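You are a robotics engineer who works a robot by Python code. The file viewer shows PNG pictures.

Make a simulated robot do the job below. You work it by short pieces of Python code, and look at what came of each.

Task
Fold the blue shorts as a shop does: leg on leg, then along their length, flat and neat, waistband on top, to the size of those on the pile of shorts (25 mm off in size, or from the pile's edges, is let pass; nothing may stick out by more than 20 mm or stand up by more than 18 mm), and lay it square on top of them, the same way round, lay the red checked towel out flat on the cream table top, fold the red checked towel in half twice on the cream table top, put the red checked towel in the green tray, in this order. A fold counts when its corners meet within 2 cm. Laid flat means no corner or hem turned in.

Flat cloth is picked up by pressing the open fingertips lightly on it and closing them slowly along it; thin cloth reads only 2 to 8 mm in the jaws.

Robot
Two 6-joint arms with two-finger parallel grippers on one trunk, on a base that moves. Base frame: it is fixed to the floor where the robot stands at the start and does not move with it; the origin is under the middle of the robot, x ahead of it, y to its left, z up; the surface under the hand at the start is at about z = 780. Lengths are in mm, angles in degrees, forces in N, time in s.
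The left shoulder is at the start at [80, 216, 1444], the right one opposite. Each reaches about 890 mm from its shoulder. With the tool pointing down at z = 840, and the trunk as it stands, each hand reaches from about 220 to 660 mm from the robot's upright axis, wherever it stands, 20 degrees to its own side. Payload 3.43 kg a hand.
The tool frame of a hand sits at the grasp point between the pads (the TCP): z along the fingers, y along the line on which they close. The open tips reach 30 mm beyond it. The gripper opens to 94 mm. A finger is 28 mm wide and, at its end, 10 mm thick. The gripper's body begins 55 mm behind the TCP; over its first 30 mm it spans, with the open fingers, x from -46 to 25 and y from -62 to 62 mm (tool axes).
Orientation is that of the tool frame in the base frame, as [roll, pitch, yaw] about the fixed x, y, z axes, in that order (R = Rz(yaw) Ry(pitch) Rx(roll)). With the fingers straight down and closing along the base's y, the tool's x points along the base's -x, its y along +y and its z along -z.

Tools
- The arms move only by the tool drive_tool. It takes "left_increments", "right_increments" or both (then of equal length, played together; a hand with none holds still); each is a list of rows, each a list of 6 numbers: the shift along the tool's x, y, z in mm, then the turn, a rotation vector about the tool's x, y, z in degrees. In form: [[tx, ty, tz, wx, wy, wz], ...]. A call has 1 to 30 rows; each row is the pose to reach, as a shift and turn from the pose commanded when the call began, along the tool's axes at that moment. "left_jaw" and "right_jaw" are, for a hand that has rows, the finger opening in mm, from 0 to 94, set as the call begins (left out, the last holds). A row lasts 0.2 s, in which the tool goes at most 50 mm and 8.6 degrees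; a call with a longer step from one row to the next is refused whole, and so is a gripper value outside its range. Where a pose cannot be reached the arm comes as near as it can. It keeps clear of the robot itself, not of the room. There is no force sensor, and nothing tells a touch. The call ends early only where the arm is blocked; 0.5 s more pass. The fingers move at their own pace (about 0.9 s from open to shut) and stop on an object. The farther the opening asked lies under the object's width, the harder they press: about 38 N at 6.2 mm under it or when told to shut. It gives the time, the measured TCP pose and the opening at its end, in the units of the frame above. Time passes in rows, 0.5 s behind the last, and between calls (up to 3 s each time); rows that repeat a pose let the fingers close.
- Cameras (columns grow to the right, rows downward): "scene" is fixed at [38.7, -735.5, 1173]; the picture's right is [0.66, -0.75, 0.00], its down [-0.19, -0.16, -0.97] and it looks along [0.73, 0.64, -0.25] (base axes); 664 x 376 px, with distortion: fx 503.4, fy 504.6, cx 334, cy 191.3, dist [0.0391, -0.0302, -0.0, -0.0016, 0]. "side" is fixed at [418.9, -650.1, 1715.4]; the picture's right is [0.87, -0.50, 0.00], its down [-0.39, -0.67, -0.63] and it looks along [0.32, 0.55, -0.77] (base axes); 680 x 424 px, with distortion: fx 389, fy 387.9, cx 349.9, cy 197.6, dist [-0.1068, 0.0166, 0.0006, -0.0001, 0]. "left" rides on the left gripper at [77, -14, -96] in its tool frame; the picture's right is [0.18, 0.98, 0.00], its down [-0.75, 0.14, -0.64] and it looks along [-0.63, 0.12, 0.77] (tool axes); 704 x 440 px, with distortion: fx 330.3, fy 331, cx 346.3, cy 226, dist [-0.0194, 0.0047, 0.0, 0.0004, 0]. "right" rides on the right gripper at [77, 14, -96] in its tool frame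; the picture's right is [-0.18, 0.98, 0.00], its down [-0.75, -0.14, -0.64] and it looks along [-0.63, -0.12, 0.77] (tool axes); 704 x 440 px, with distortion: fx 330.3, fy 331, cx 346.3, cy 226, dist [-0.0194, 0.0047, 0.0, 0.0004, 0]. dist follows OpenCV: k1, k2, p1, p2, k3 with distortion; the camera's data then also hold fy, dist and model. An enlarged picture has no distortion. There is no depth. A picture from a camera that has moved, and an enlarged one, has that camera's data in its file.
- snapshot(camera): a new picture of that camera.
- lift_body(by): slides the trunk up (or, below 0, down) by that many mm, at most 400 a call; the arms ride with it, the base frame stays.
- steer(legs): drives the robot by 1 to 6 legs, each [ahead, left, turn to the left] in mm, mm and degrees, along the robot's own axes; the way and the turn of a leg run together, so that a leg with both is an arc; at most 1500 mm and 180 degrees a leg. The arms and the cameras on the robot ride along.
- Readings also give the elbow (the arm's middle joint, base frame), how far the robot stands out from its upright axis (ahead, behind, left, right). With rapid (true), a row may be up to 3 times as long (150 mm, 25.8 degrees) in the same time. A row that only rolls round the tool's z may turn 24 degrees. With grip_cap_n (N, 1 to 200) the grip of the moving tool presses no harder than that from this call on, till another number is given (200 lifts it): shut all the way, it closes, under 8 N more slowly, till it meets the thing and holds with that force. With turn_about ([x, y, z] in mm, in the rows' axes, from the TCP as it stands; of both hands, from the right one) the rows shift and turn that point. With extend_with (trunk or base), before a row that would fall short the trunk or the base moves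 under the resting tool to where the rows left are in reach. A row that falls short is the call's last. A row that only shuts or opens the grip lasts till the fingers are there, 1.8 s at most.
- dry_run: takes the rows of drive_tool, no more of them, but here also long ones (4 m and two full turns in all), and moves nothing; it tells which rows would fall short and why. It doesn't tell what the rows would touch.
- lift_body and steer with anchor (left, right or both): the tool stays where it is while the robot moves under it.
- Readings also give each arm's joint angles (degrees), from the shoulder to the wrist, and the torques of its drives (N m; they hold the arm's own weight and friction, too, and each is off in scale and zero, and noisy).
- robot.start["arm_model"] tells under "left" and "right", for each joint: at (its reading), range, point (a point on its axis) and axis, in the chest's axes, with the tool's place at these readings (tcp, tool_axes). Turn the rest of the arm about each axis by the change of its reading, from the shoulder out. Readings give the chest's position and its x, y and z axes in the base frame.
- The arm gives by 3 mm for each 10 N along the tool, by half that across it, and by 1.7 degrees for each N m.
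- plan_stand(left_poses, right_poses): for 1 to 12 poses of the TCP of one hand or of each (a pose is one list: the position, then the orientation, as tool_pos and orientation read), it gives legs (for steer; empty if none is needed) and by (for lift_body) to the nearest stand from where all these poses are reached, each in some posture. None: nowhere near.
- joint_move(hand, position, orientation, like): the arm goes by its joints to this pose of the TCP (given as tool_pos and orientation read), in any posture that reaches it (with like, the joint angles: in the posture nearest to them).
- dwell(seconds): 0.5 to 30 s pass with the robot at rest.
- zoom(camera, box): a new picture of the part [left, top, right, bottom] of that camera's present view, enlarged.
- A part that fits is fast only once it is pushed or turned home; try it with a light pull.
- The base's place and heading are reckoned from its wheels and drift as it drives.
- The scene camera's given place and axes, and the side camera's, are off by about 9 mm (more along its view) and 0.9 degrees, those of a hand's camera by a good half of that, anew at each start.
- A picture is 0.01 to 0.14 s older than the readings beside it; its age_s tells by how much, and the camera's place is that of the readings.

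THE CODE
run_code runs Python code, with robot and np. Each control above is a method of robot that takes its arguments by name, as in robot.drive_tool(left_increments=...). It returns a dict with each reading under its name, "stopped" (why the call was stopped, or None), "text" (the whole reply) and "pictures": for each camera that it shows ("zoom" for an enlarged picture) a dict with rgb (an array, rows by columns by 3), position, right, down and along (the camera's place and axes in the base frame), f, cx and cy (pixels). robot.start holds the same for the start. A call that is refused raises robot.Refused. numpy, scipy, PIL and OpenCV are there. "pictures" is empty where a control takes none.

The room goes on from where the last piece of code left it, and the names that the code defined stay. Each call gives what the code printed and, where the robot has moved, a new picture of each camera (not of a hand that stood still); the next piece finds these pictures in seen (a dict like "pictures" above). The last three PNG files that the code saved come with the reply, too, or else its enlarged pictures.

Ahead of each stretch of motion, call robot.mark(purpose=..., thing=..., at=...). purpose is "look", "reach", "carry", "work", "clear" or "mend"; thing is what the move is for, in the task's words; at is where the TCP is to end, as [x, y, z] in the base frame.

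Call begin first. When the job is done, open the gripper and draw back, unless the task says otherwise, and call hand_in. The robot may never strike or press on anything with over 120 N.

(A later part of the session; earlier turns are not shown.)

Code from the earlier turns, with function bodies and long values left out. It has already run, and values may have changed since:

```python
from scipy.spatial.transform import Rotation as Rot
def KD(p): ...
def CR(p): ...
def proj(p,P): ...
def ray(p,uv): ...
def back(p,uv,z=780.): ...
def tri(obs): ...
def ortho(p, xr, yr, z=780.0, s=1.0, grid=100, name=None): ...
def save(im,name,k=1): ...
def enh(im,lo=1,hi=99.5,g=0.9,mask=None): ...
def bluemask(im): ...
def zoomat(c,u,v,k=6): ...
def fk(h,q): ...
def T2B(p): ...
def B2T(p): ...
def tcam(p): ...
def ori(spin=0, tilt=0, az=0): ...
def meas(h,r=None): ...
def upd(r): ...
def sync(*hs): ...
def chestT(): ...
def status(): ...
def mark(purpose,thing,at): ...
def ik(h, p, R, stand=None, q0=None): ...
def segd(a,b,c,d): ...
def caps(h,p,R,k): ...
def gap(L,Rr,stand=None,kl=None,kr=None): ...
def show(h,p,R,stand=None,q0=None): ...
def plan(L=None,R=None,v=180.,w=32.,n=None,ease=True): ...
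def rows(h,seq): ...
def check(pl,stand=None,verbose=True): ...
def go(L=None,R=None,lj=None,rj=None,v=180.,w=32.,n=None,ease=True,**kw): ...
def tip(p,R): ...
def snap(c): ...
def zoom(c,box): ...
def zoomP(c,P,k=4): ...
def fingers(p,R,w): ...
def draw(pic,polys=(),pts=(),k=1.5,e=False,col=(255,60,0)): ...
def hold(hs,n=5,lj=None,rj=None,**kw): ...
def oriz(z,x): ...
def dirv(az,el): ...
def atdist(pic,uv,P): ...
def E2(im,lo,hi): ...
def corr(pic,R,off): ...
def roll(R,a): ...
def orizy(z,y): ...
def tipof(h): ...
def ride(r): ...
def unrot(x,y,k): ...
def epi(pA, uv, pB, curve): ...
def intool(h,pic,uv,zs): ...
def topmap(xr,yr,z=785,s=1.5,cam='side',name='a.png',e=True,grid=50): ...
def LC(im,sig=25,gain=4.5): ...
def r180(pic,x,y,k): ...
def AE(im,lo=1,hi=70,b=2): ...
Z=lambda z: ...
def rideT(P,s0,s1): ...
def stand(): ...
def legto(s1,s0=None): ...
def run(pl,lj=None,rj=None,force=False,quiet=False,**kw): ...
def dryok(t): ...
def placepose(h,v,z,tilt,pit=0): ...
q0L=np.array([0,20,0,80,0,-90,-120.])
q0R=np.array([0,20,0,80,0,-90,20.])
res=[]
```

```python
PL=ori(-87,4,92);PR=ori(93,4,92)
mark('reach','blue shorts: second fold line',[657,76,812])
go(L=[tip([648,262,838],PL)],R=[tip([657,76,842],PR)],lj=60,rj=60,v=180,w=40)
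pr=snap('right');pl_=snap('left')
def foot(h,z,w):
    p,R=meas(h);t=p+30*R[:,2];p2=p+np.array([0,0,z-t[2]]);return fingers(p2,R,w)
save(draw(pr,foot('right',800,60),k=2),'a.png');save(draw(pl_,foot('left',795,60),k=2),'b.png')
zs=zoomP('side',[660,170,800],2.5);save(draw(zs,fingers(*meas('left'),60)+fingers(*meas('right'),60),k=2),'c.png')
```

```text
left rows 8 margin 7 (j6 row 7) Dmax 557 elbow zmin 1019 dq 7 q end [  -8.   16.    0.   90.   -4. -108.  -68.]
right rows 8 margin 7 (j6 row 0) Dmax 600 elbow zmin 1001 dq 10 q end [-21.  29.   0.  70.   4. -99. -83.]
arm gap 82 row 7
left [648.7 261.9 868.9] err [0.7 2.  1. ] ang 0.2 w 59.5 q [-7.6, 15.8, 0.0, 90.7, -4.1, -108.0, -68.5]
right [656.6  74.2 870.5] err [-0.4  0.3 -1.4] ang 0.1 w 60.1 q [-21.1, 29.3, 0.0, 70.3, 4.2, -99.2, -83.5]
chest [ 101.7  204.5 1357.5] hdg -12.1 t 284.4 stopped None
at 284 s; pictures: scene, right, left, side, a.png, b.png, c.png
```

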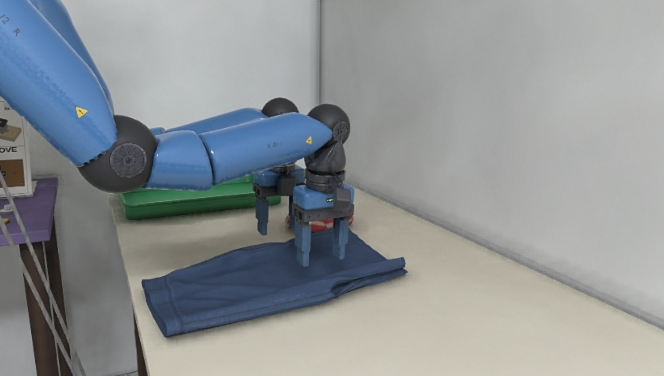

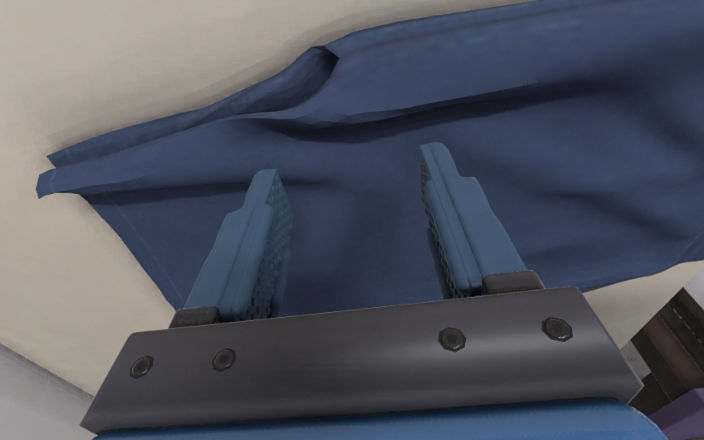

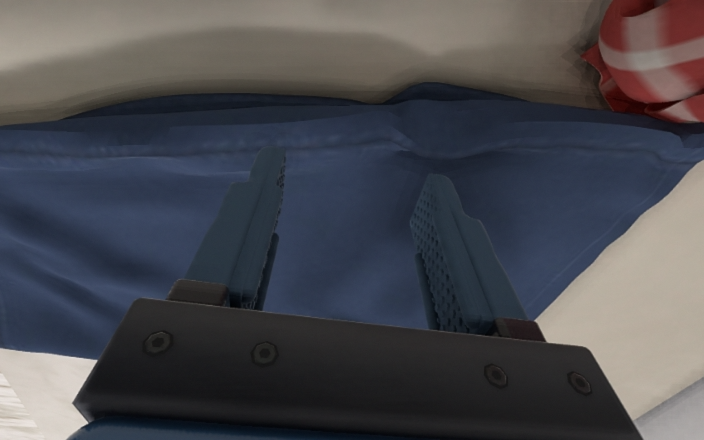

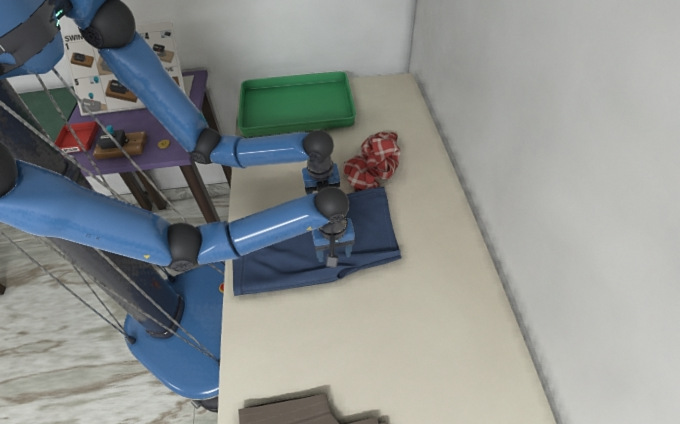

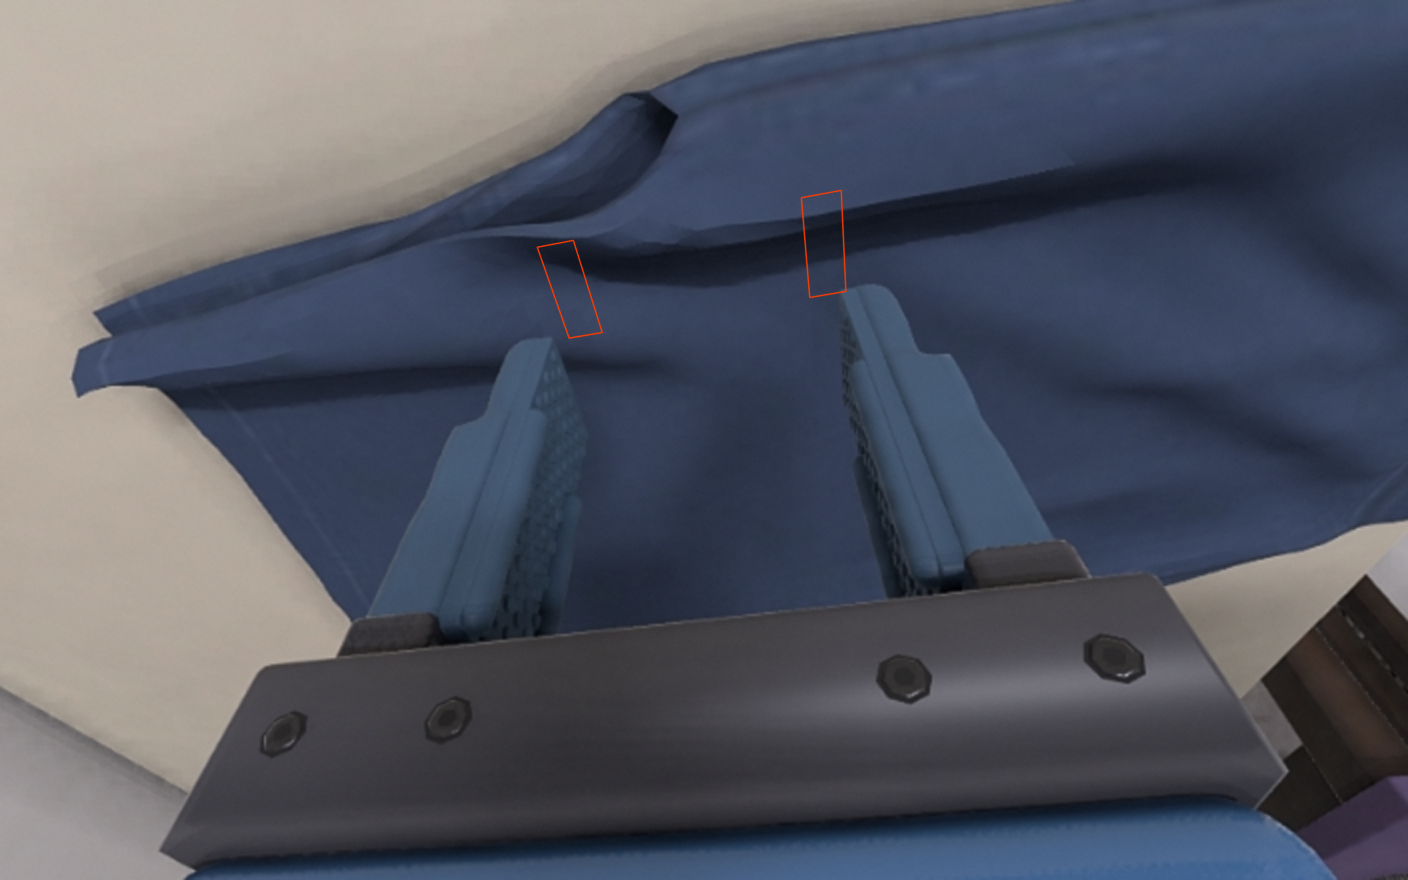

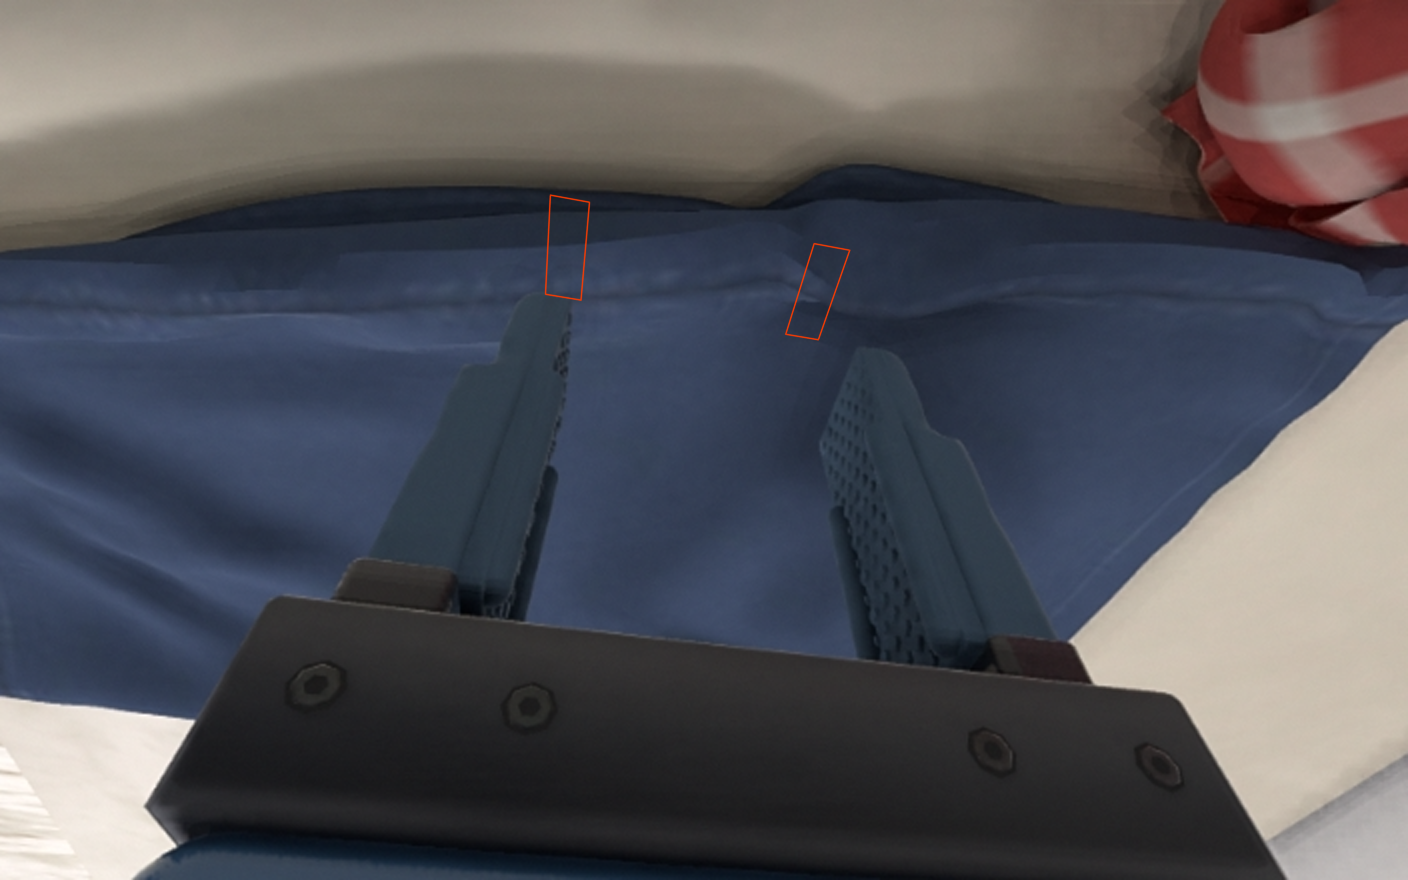

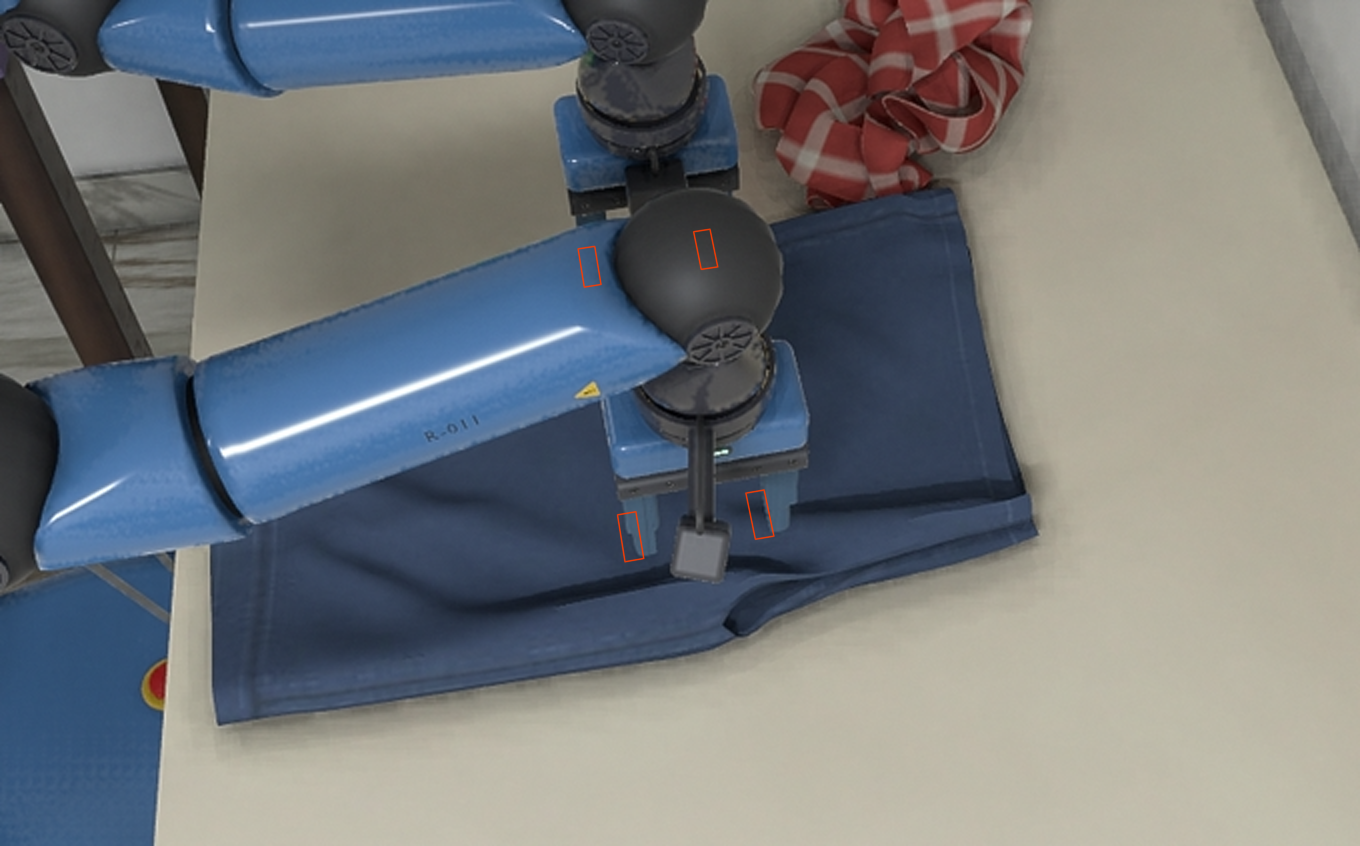

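```python
PL=ori(-87,2,92);PR=ori(93,2,92)
go(L=[tip([648,250,812],PL),tip([648,249,781],PL)],R=[tip([657,80,814],PR),tip([657,81,781],PR)],v=80)
hold(['left','right'],6,lj=0,rj=0);status()
pr=snap('right');pl_=snap('left');save(pr['rgb'],'a.png',2);save(pl_['rgb'],'b.png',2)
zc=zoomP('scene',[660,130,800],3);save(zc['rgb'],'c.png',2)
```

```text
left rows 5 margin 9 (j6 row 0) Dmax 567 elbow zmin 1018 dq 3 q end [ -8.  15.   0.  81.  -2. -97. -67.]
right rows 5 margin 17 (j6 row 0) Dmax 632 elbow zmin 1061 dq 3 q end [-23.  31.   0.  57.   2. -88. -83.]
arm gap 64 row 4
left [647.  247.3 815.3] err [-1.1 -0.7  4.3] ang 0.1 w 59.5 q [-8.2, 15.3, 0.0, 81.5, -1.9, -97.6, -66.9]
right [657.8  79.5 815.8] err [ 0.8 -0.4  4.8] ang 0.2 w 60.1 q [-22.6, 30.4, 0.0, 58.1, 2.0, -88.2, -82.7]
chest [  98.5  204.2 1357. ] hdg -12.1 t 285.9 stopped None
left [647.8 247.8 816. ] err [-0.2 -0.1  5. ] ang 0.3 w 4.9 q [-8.2, 15.4, 0.0, 81.6, -1.9, -97.7, -67.0]
right [657.3  81.4 816.1] err [0.2 1.5 5.1] ang 0.3 w 8.0 q [-22.6, 30.5, 0.0, 58.2, 2.2, -88.4, -82.7]
chest [  98.4  204.1 1356.8] hdg -12.1 t 292.0 stopped None
at 292 s; pictures: scene, right, left, side, a.png, b.png, c.png
```

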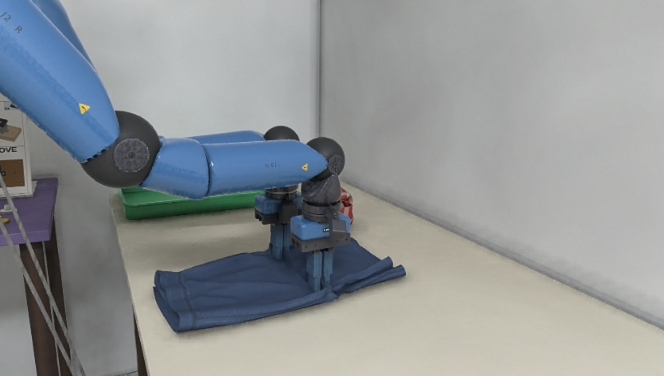

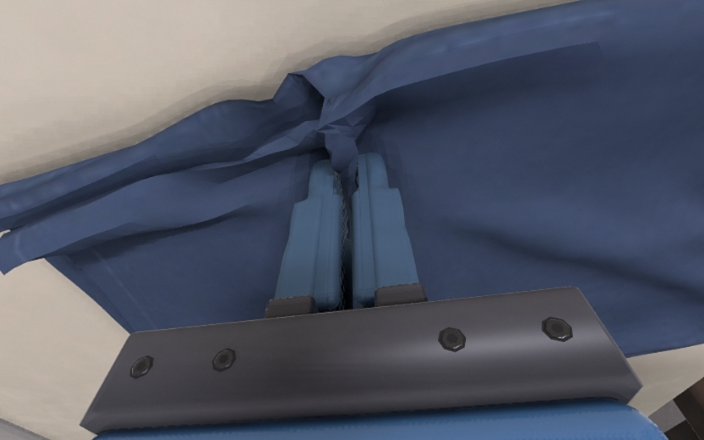

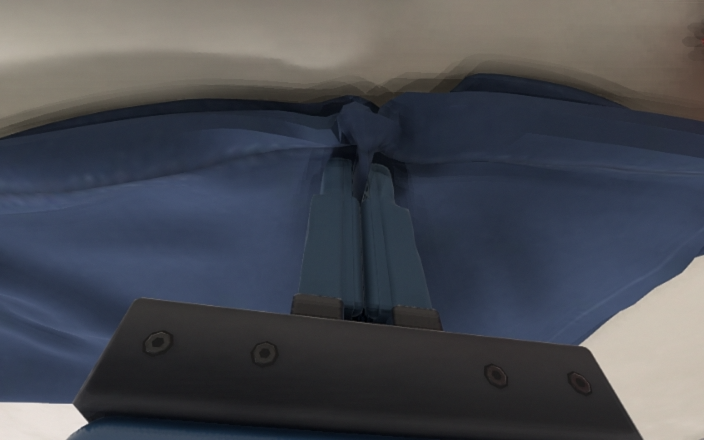

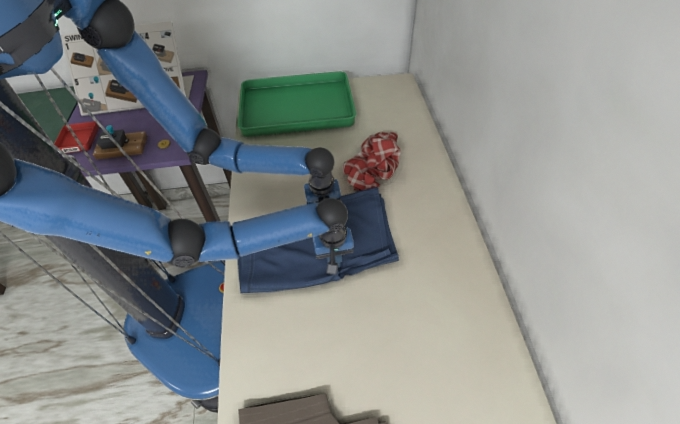

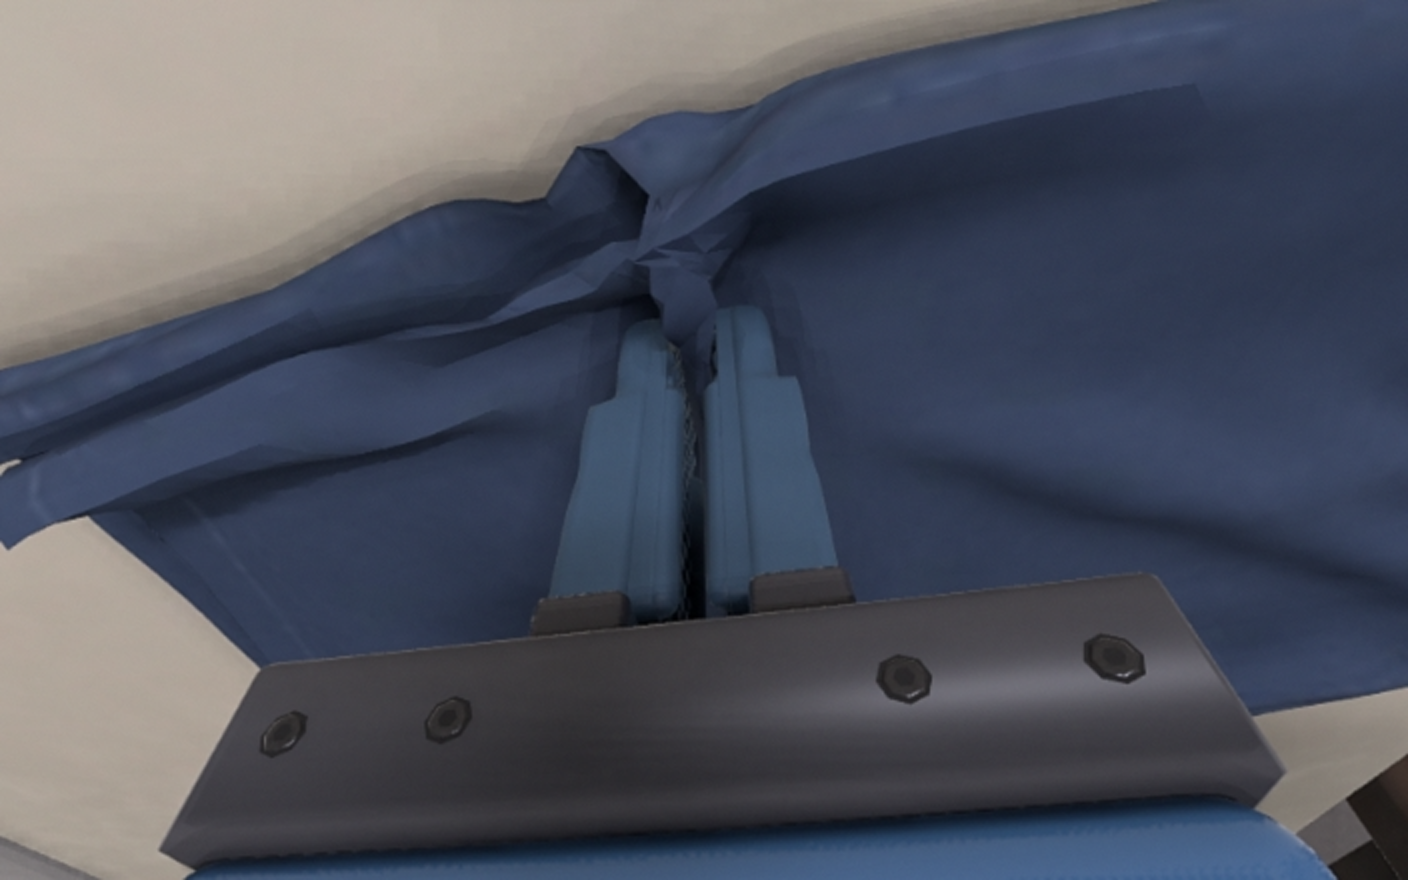

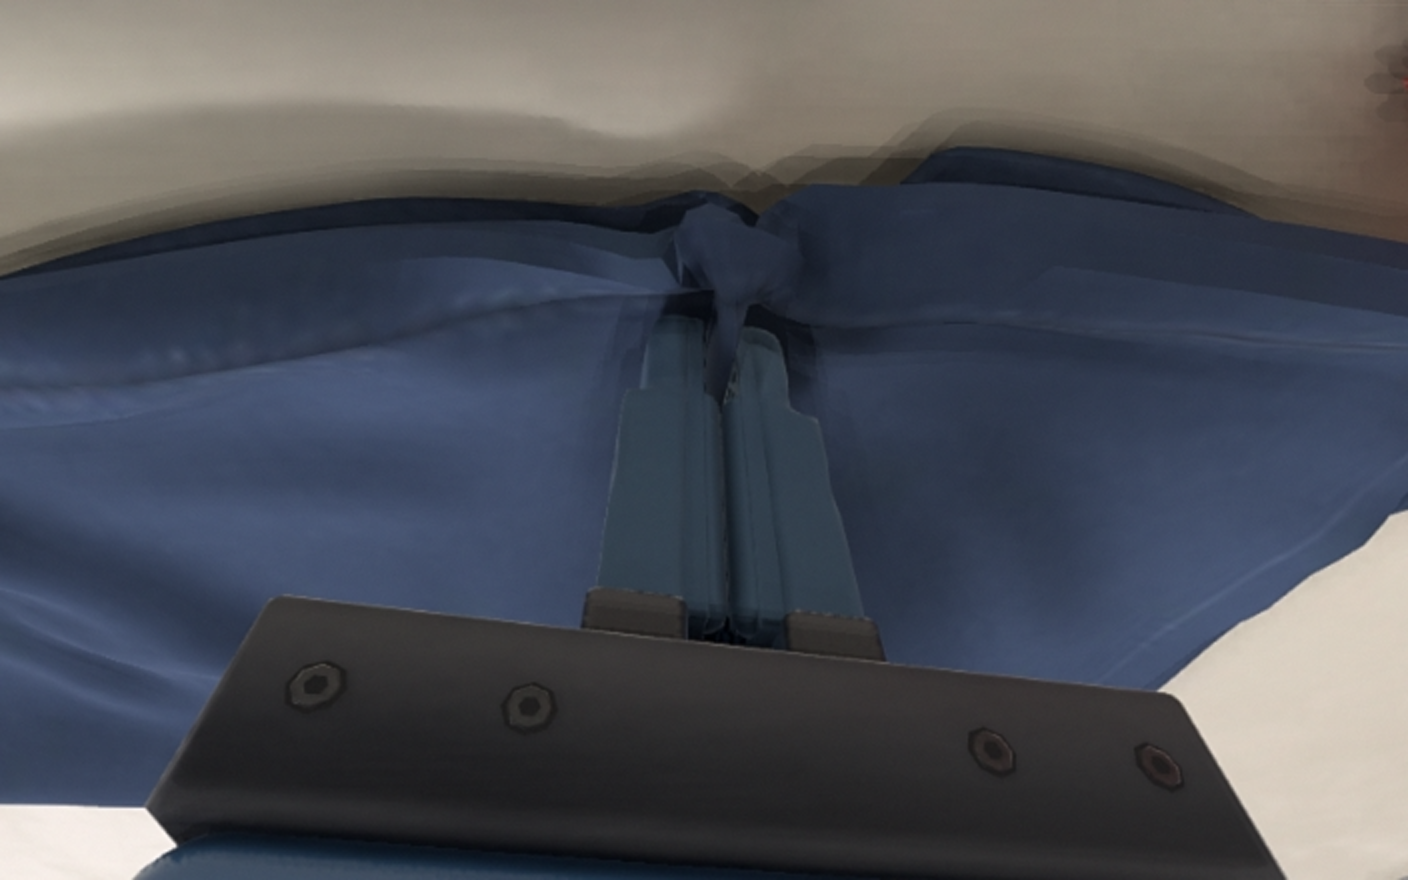

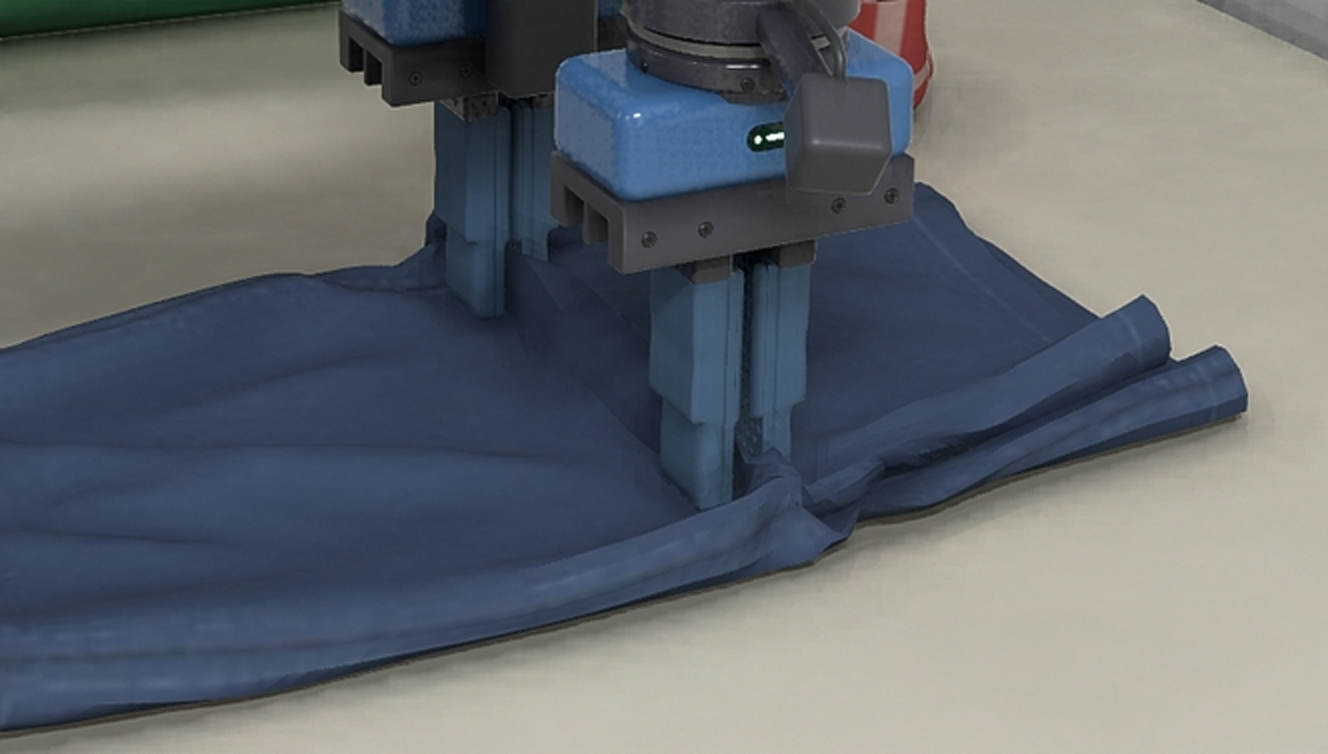

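```python
topmap((340,960),(-100,420),z=795,s=1.6,name='a.png',e=True)
zc=zoomP('scene',[450,100,800],4);save(LC(zc['rgb'],gain=3),'b.png',2)
zl=zoom('left',[250,40,500,200]);save(AE(zl['rgb'],1,60,1),'c.png',2)
print(back(pl_,(470,75),788))
```

```text
[681.6 302.3 788. ]
at 292 s; pictures: a.png, b.png, c.png
```

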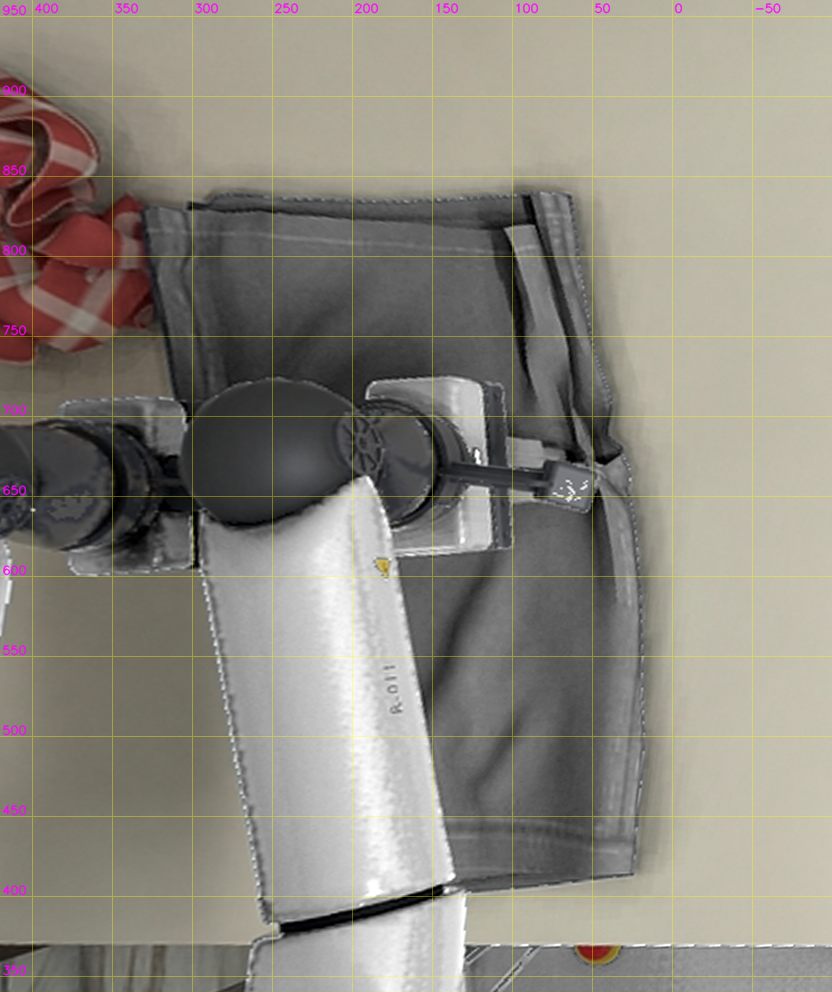

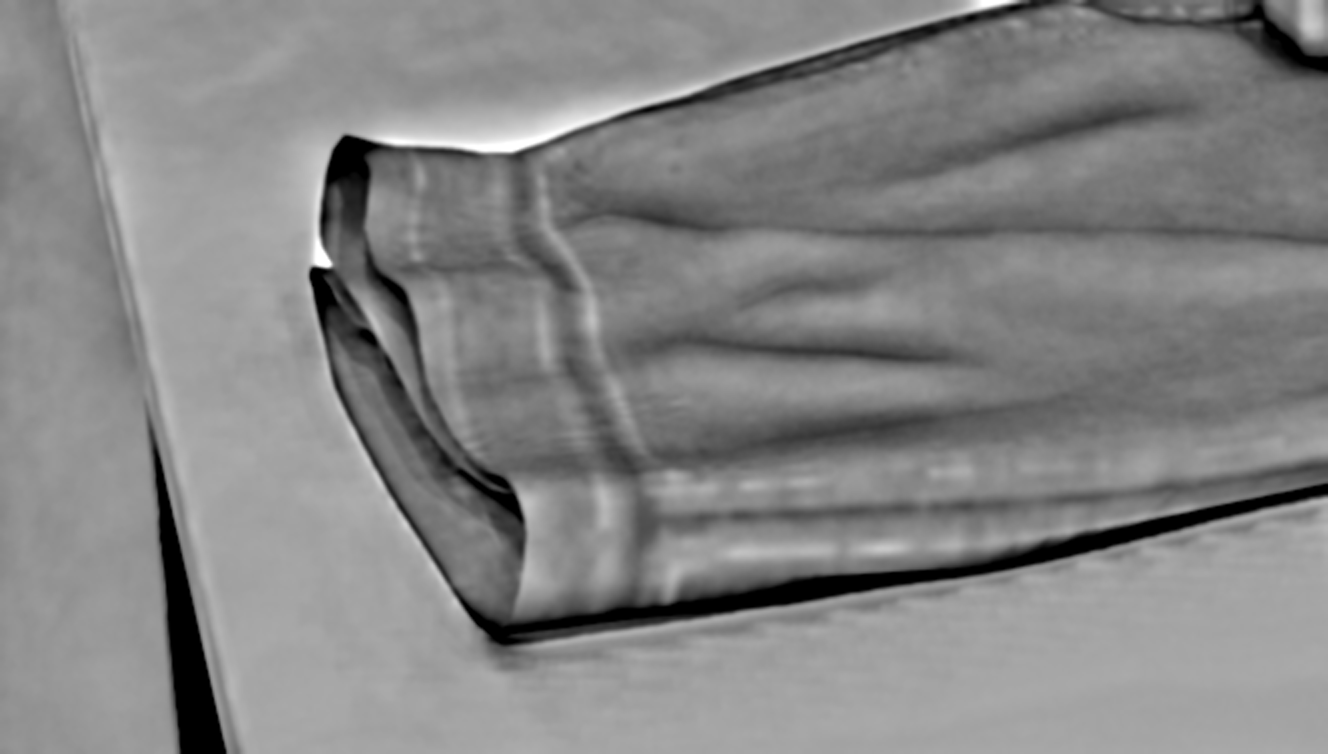

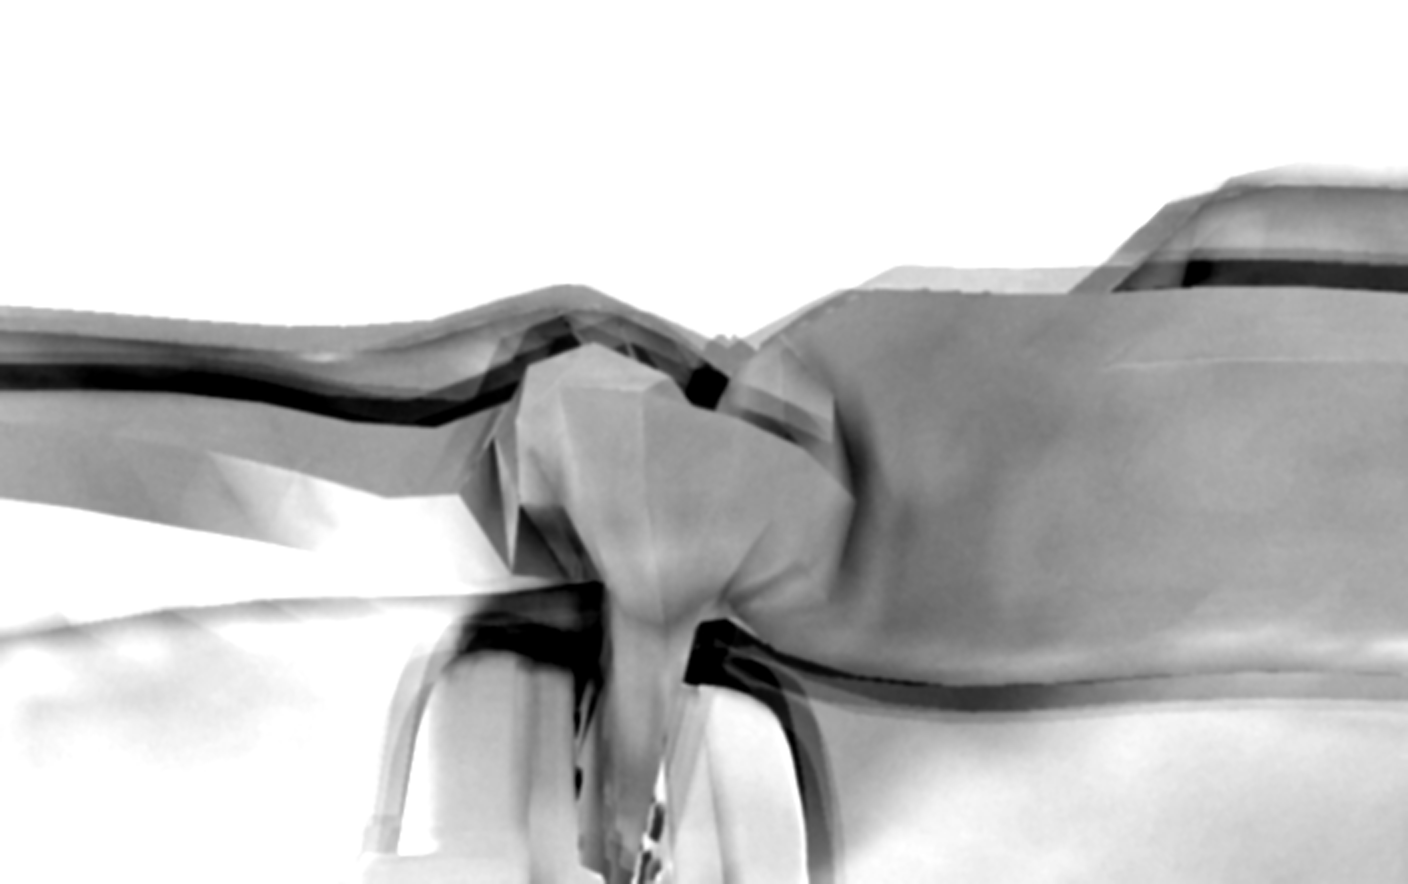

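```python
mark('work','blue shorts: fold along their length',[657,81,865])
go(L=[tip([648,249,836],PL)],R=[tip([657,81,836],PR)],v=90)
pr=snap('right');pl_=snap('left');save(AE(pr['rgb'],1,75,0.7),'a.png',2);save(AE(pl_['rgb'],1,75,0.7),'b.png',2)
zc=zoomP('scene',[660,130,800],3);save(zc['rgb'],'c.png',2)
```

```text
left rows 5 margin 9 (j6 row 4) Dmax 564 elbow zmin 1019 dq 3 q end [  -8.   17.    0.   89.   -2. -106.  -67.]
right rows 5 margin 17 (j6 row 4) Dmax 630 elbow zmin 1063 dq 3 q end [-23.  30.   0.  68.   2. -98. -82.]
arm gap 64 row 2
left [647.4 248.9 867.1] err [-0.7  1.   1.1] ang 0.3 w 4.9 q [-8.3, 16.1, 0.0, 90.0, -2.0, -107.0, -67.3]
right [656.4  81.7 865.3] err [-0.7  1.8 -0.7] ang 0.3 w 7.0 q [-22.6, 29.7, 0.0, 68.7, 2.2, -98.2, -82.3]
chest [ 102.4  204.7 1356.2] hdg -12.1 t 293.6 stopped None
at 294 s; pictures: scene, right, left, side, a.png, b.png, c.png
```

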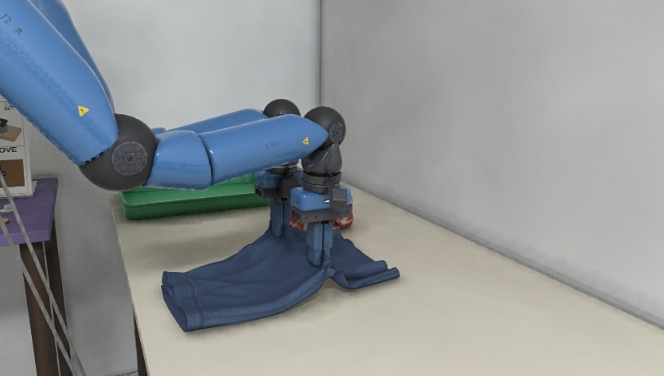

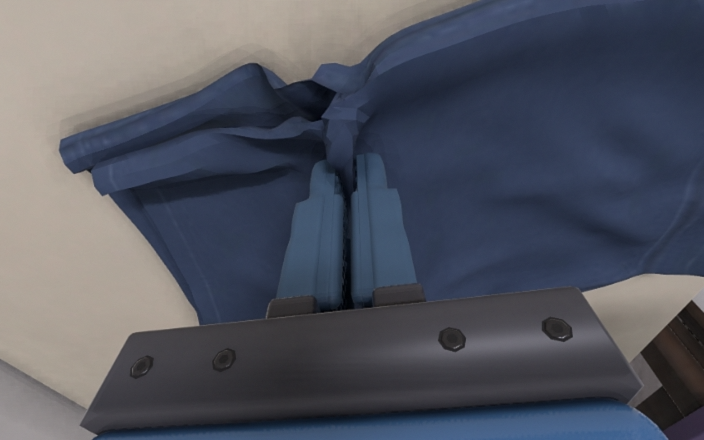

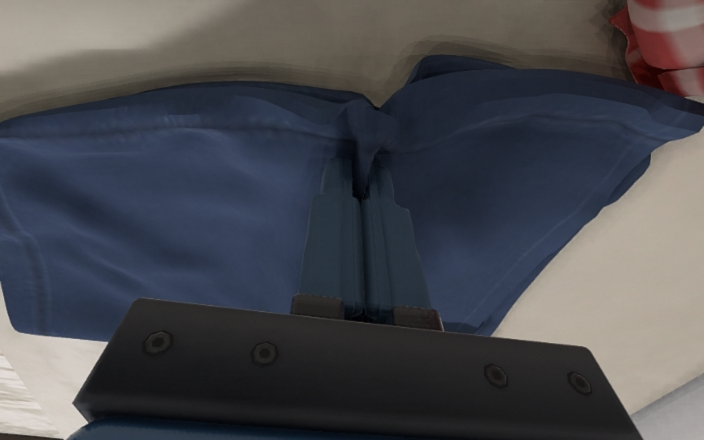

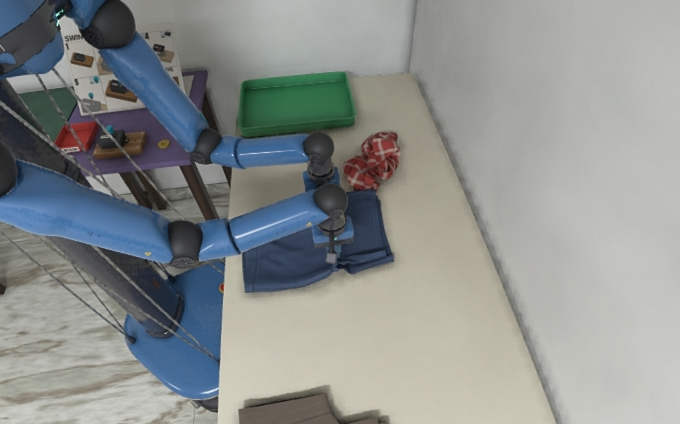

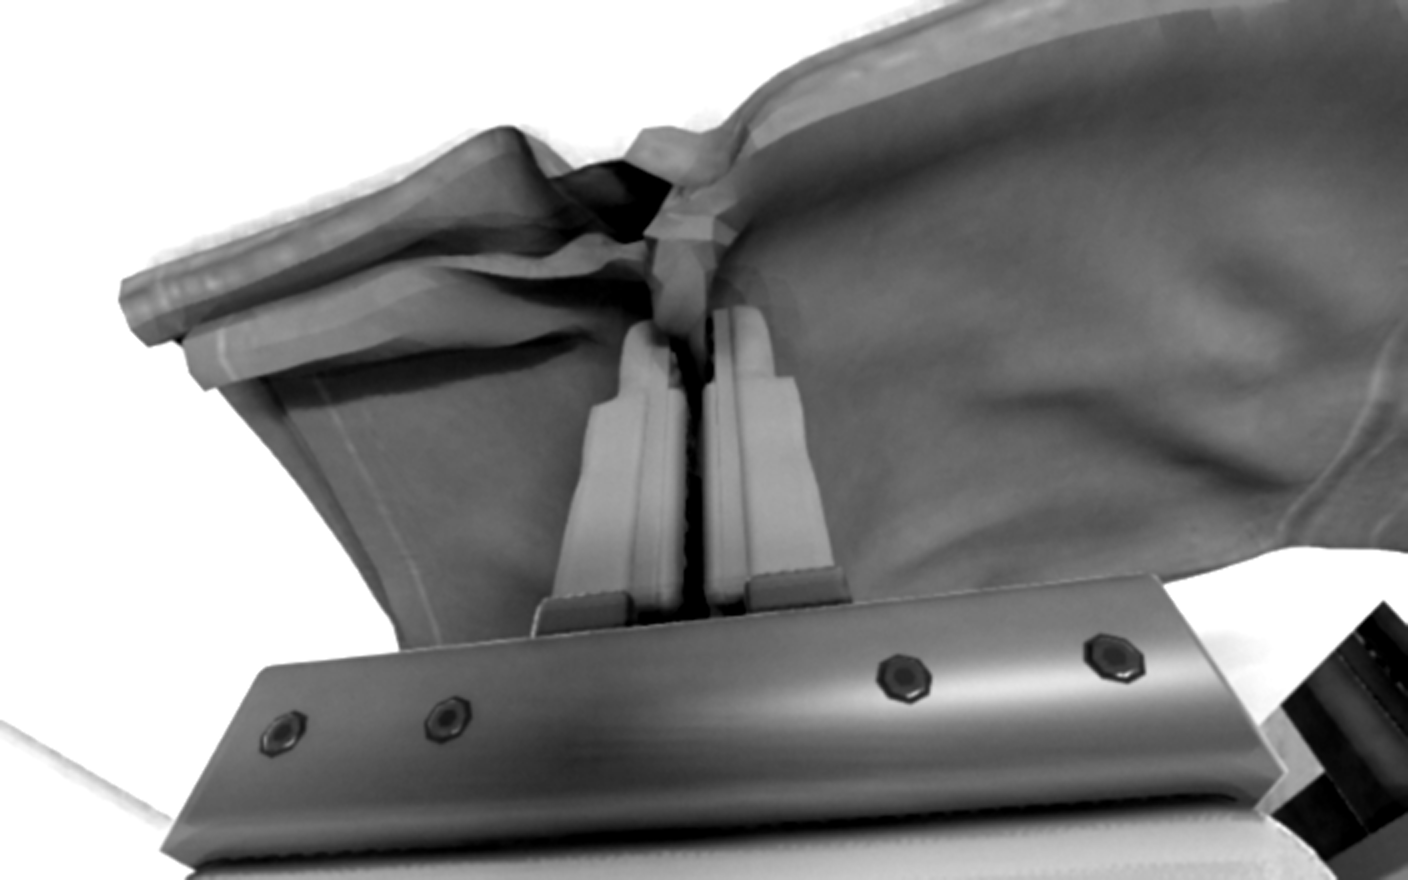

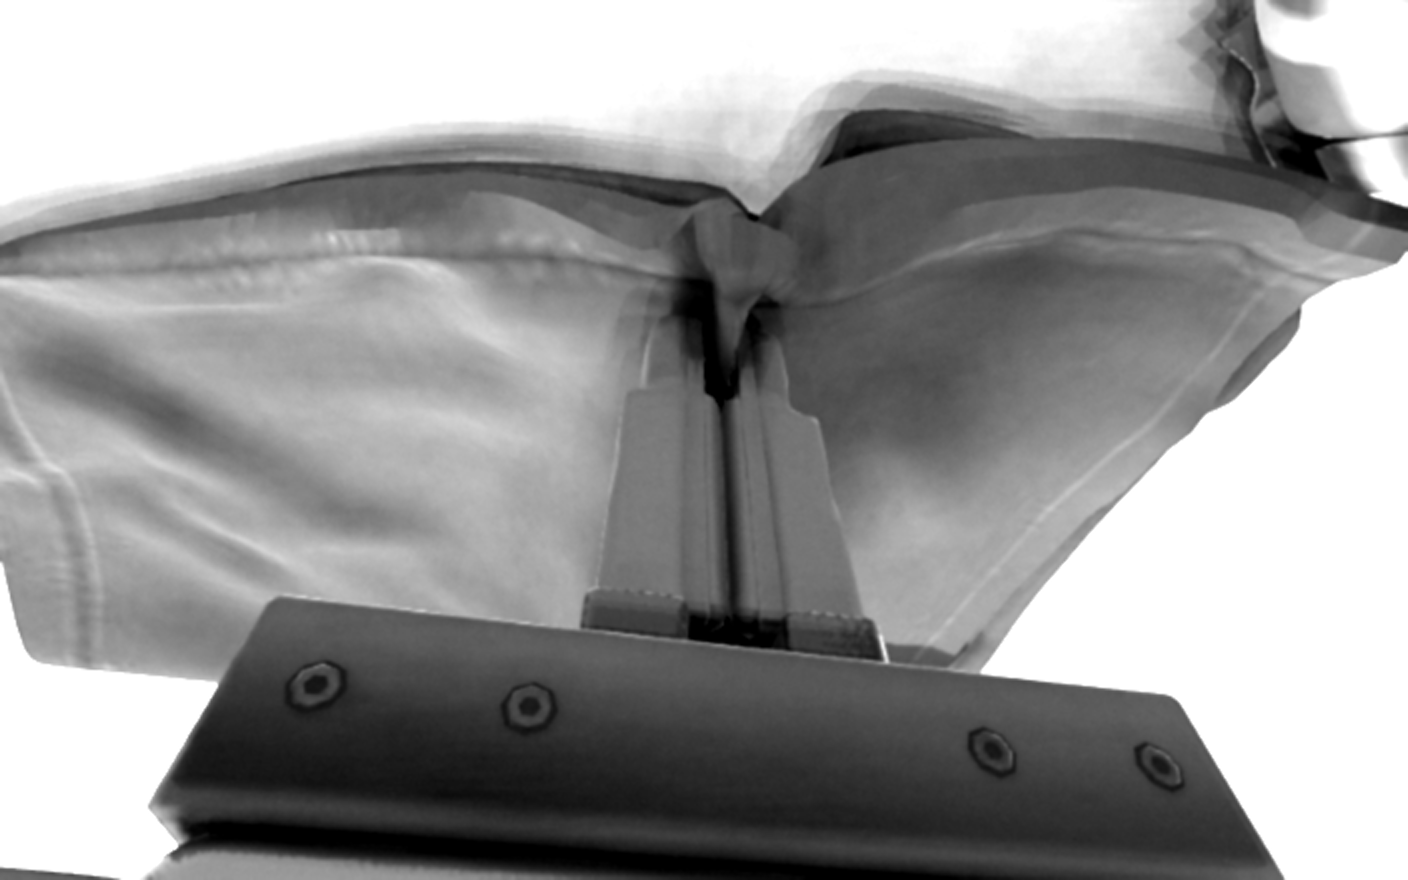

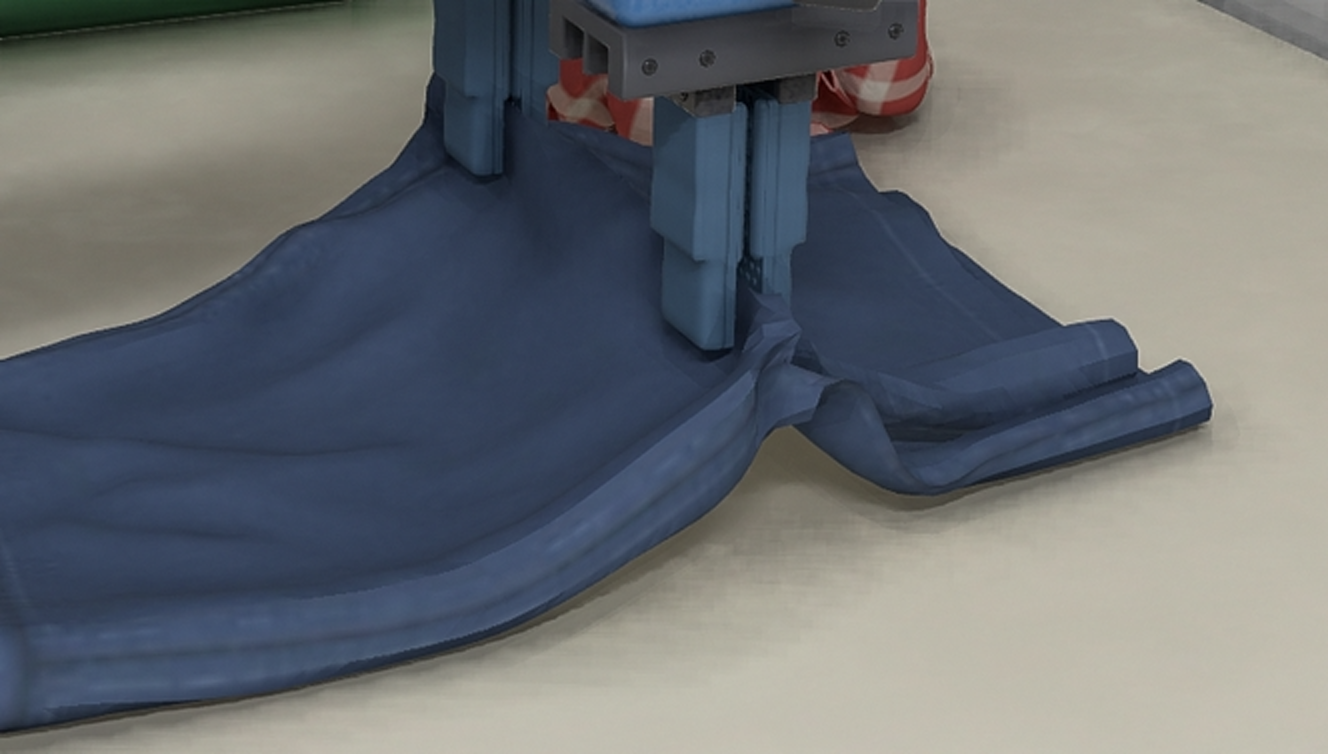

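```python
mark('carry','blue shorts',[474,-480,860])
ride(robot.lift_body(by=144));status()
save(snap('scene')['rgb'],'a.png',2)
HD=168.
def pp(v,z,tl,tr,pit=5,u0=474,ang=2.6):
    # both hands on the fold line: right hand at (u0,v), the line turned by ang
    d=np.array([np.cos(np.radians(ang)),np.sin(np.radians(ang)),0]);Pm=Rot.from_rotvec(np.radians(pit)*np.array([d[1],-d[0],0])).as_matrix()
    a=np.array([u0,v,z],float)
    return tip(a+HD*d,Pm@ori(ang-180,tl,90+ang)),tip(a,Pm@ori(ang,tr,90+ang))
S4=(180,-140,1500,-40);Sn=stand()
LH,RH=pp(-285,1040,-25,-5,pit=8,u0=466)
show('left',*LH,stand=S4,q0=q0L);show('right',*RH,stand=S4,q0=q0R);print(gap(LH,RH,kl=ik('left',*LH,S4,q0L),kr=ik('right',*RH,S4,q0R)))
L0=rideT(LH,S4,Sn);R0_=rideT(RH,S4,Sn)
print(L0[0]+30*L0[1][:,2],R0_[0]+30*R0_[1][:,2])
```

```text
left [ 648.1  248.3 1010.5] err [0.6 0.4 1.1] ang 0.3 w 4.9 q [-8.3, 16.0, 0.0, 90.3, -2.0, -107.3, -67.3]
right [ 657.7   80.6 1009.3] err [ 1.2  0.7 -0.1] ang 0.3 w 7.0 q [-22.6, 29.8, 0.0, 68.7, 2.2, -98.3, -82.3]
chest [ 102.   204.6 1499.8] hdg -12.1 t 295.9 stopped None
left [ 629. -265. 1067.] q [   5.  -11.    0.  128.   15.  -96. -140.] margin 19(j4) D 366 elbow z 1137 OK
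right [ 462. -283. 1070.] q [ -55.    2.    0.  119.   -7. -114.   10.] margin 1(j6) D 412 elbow z 1140 OK
60.99268928516193
[ 567.4  295.3 1039.8] [ 422.6  210.1 1039.8]
at 296 s; pictures: scene, right, left, side, a.png
```

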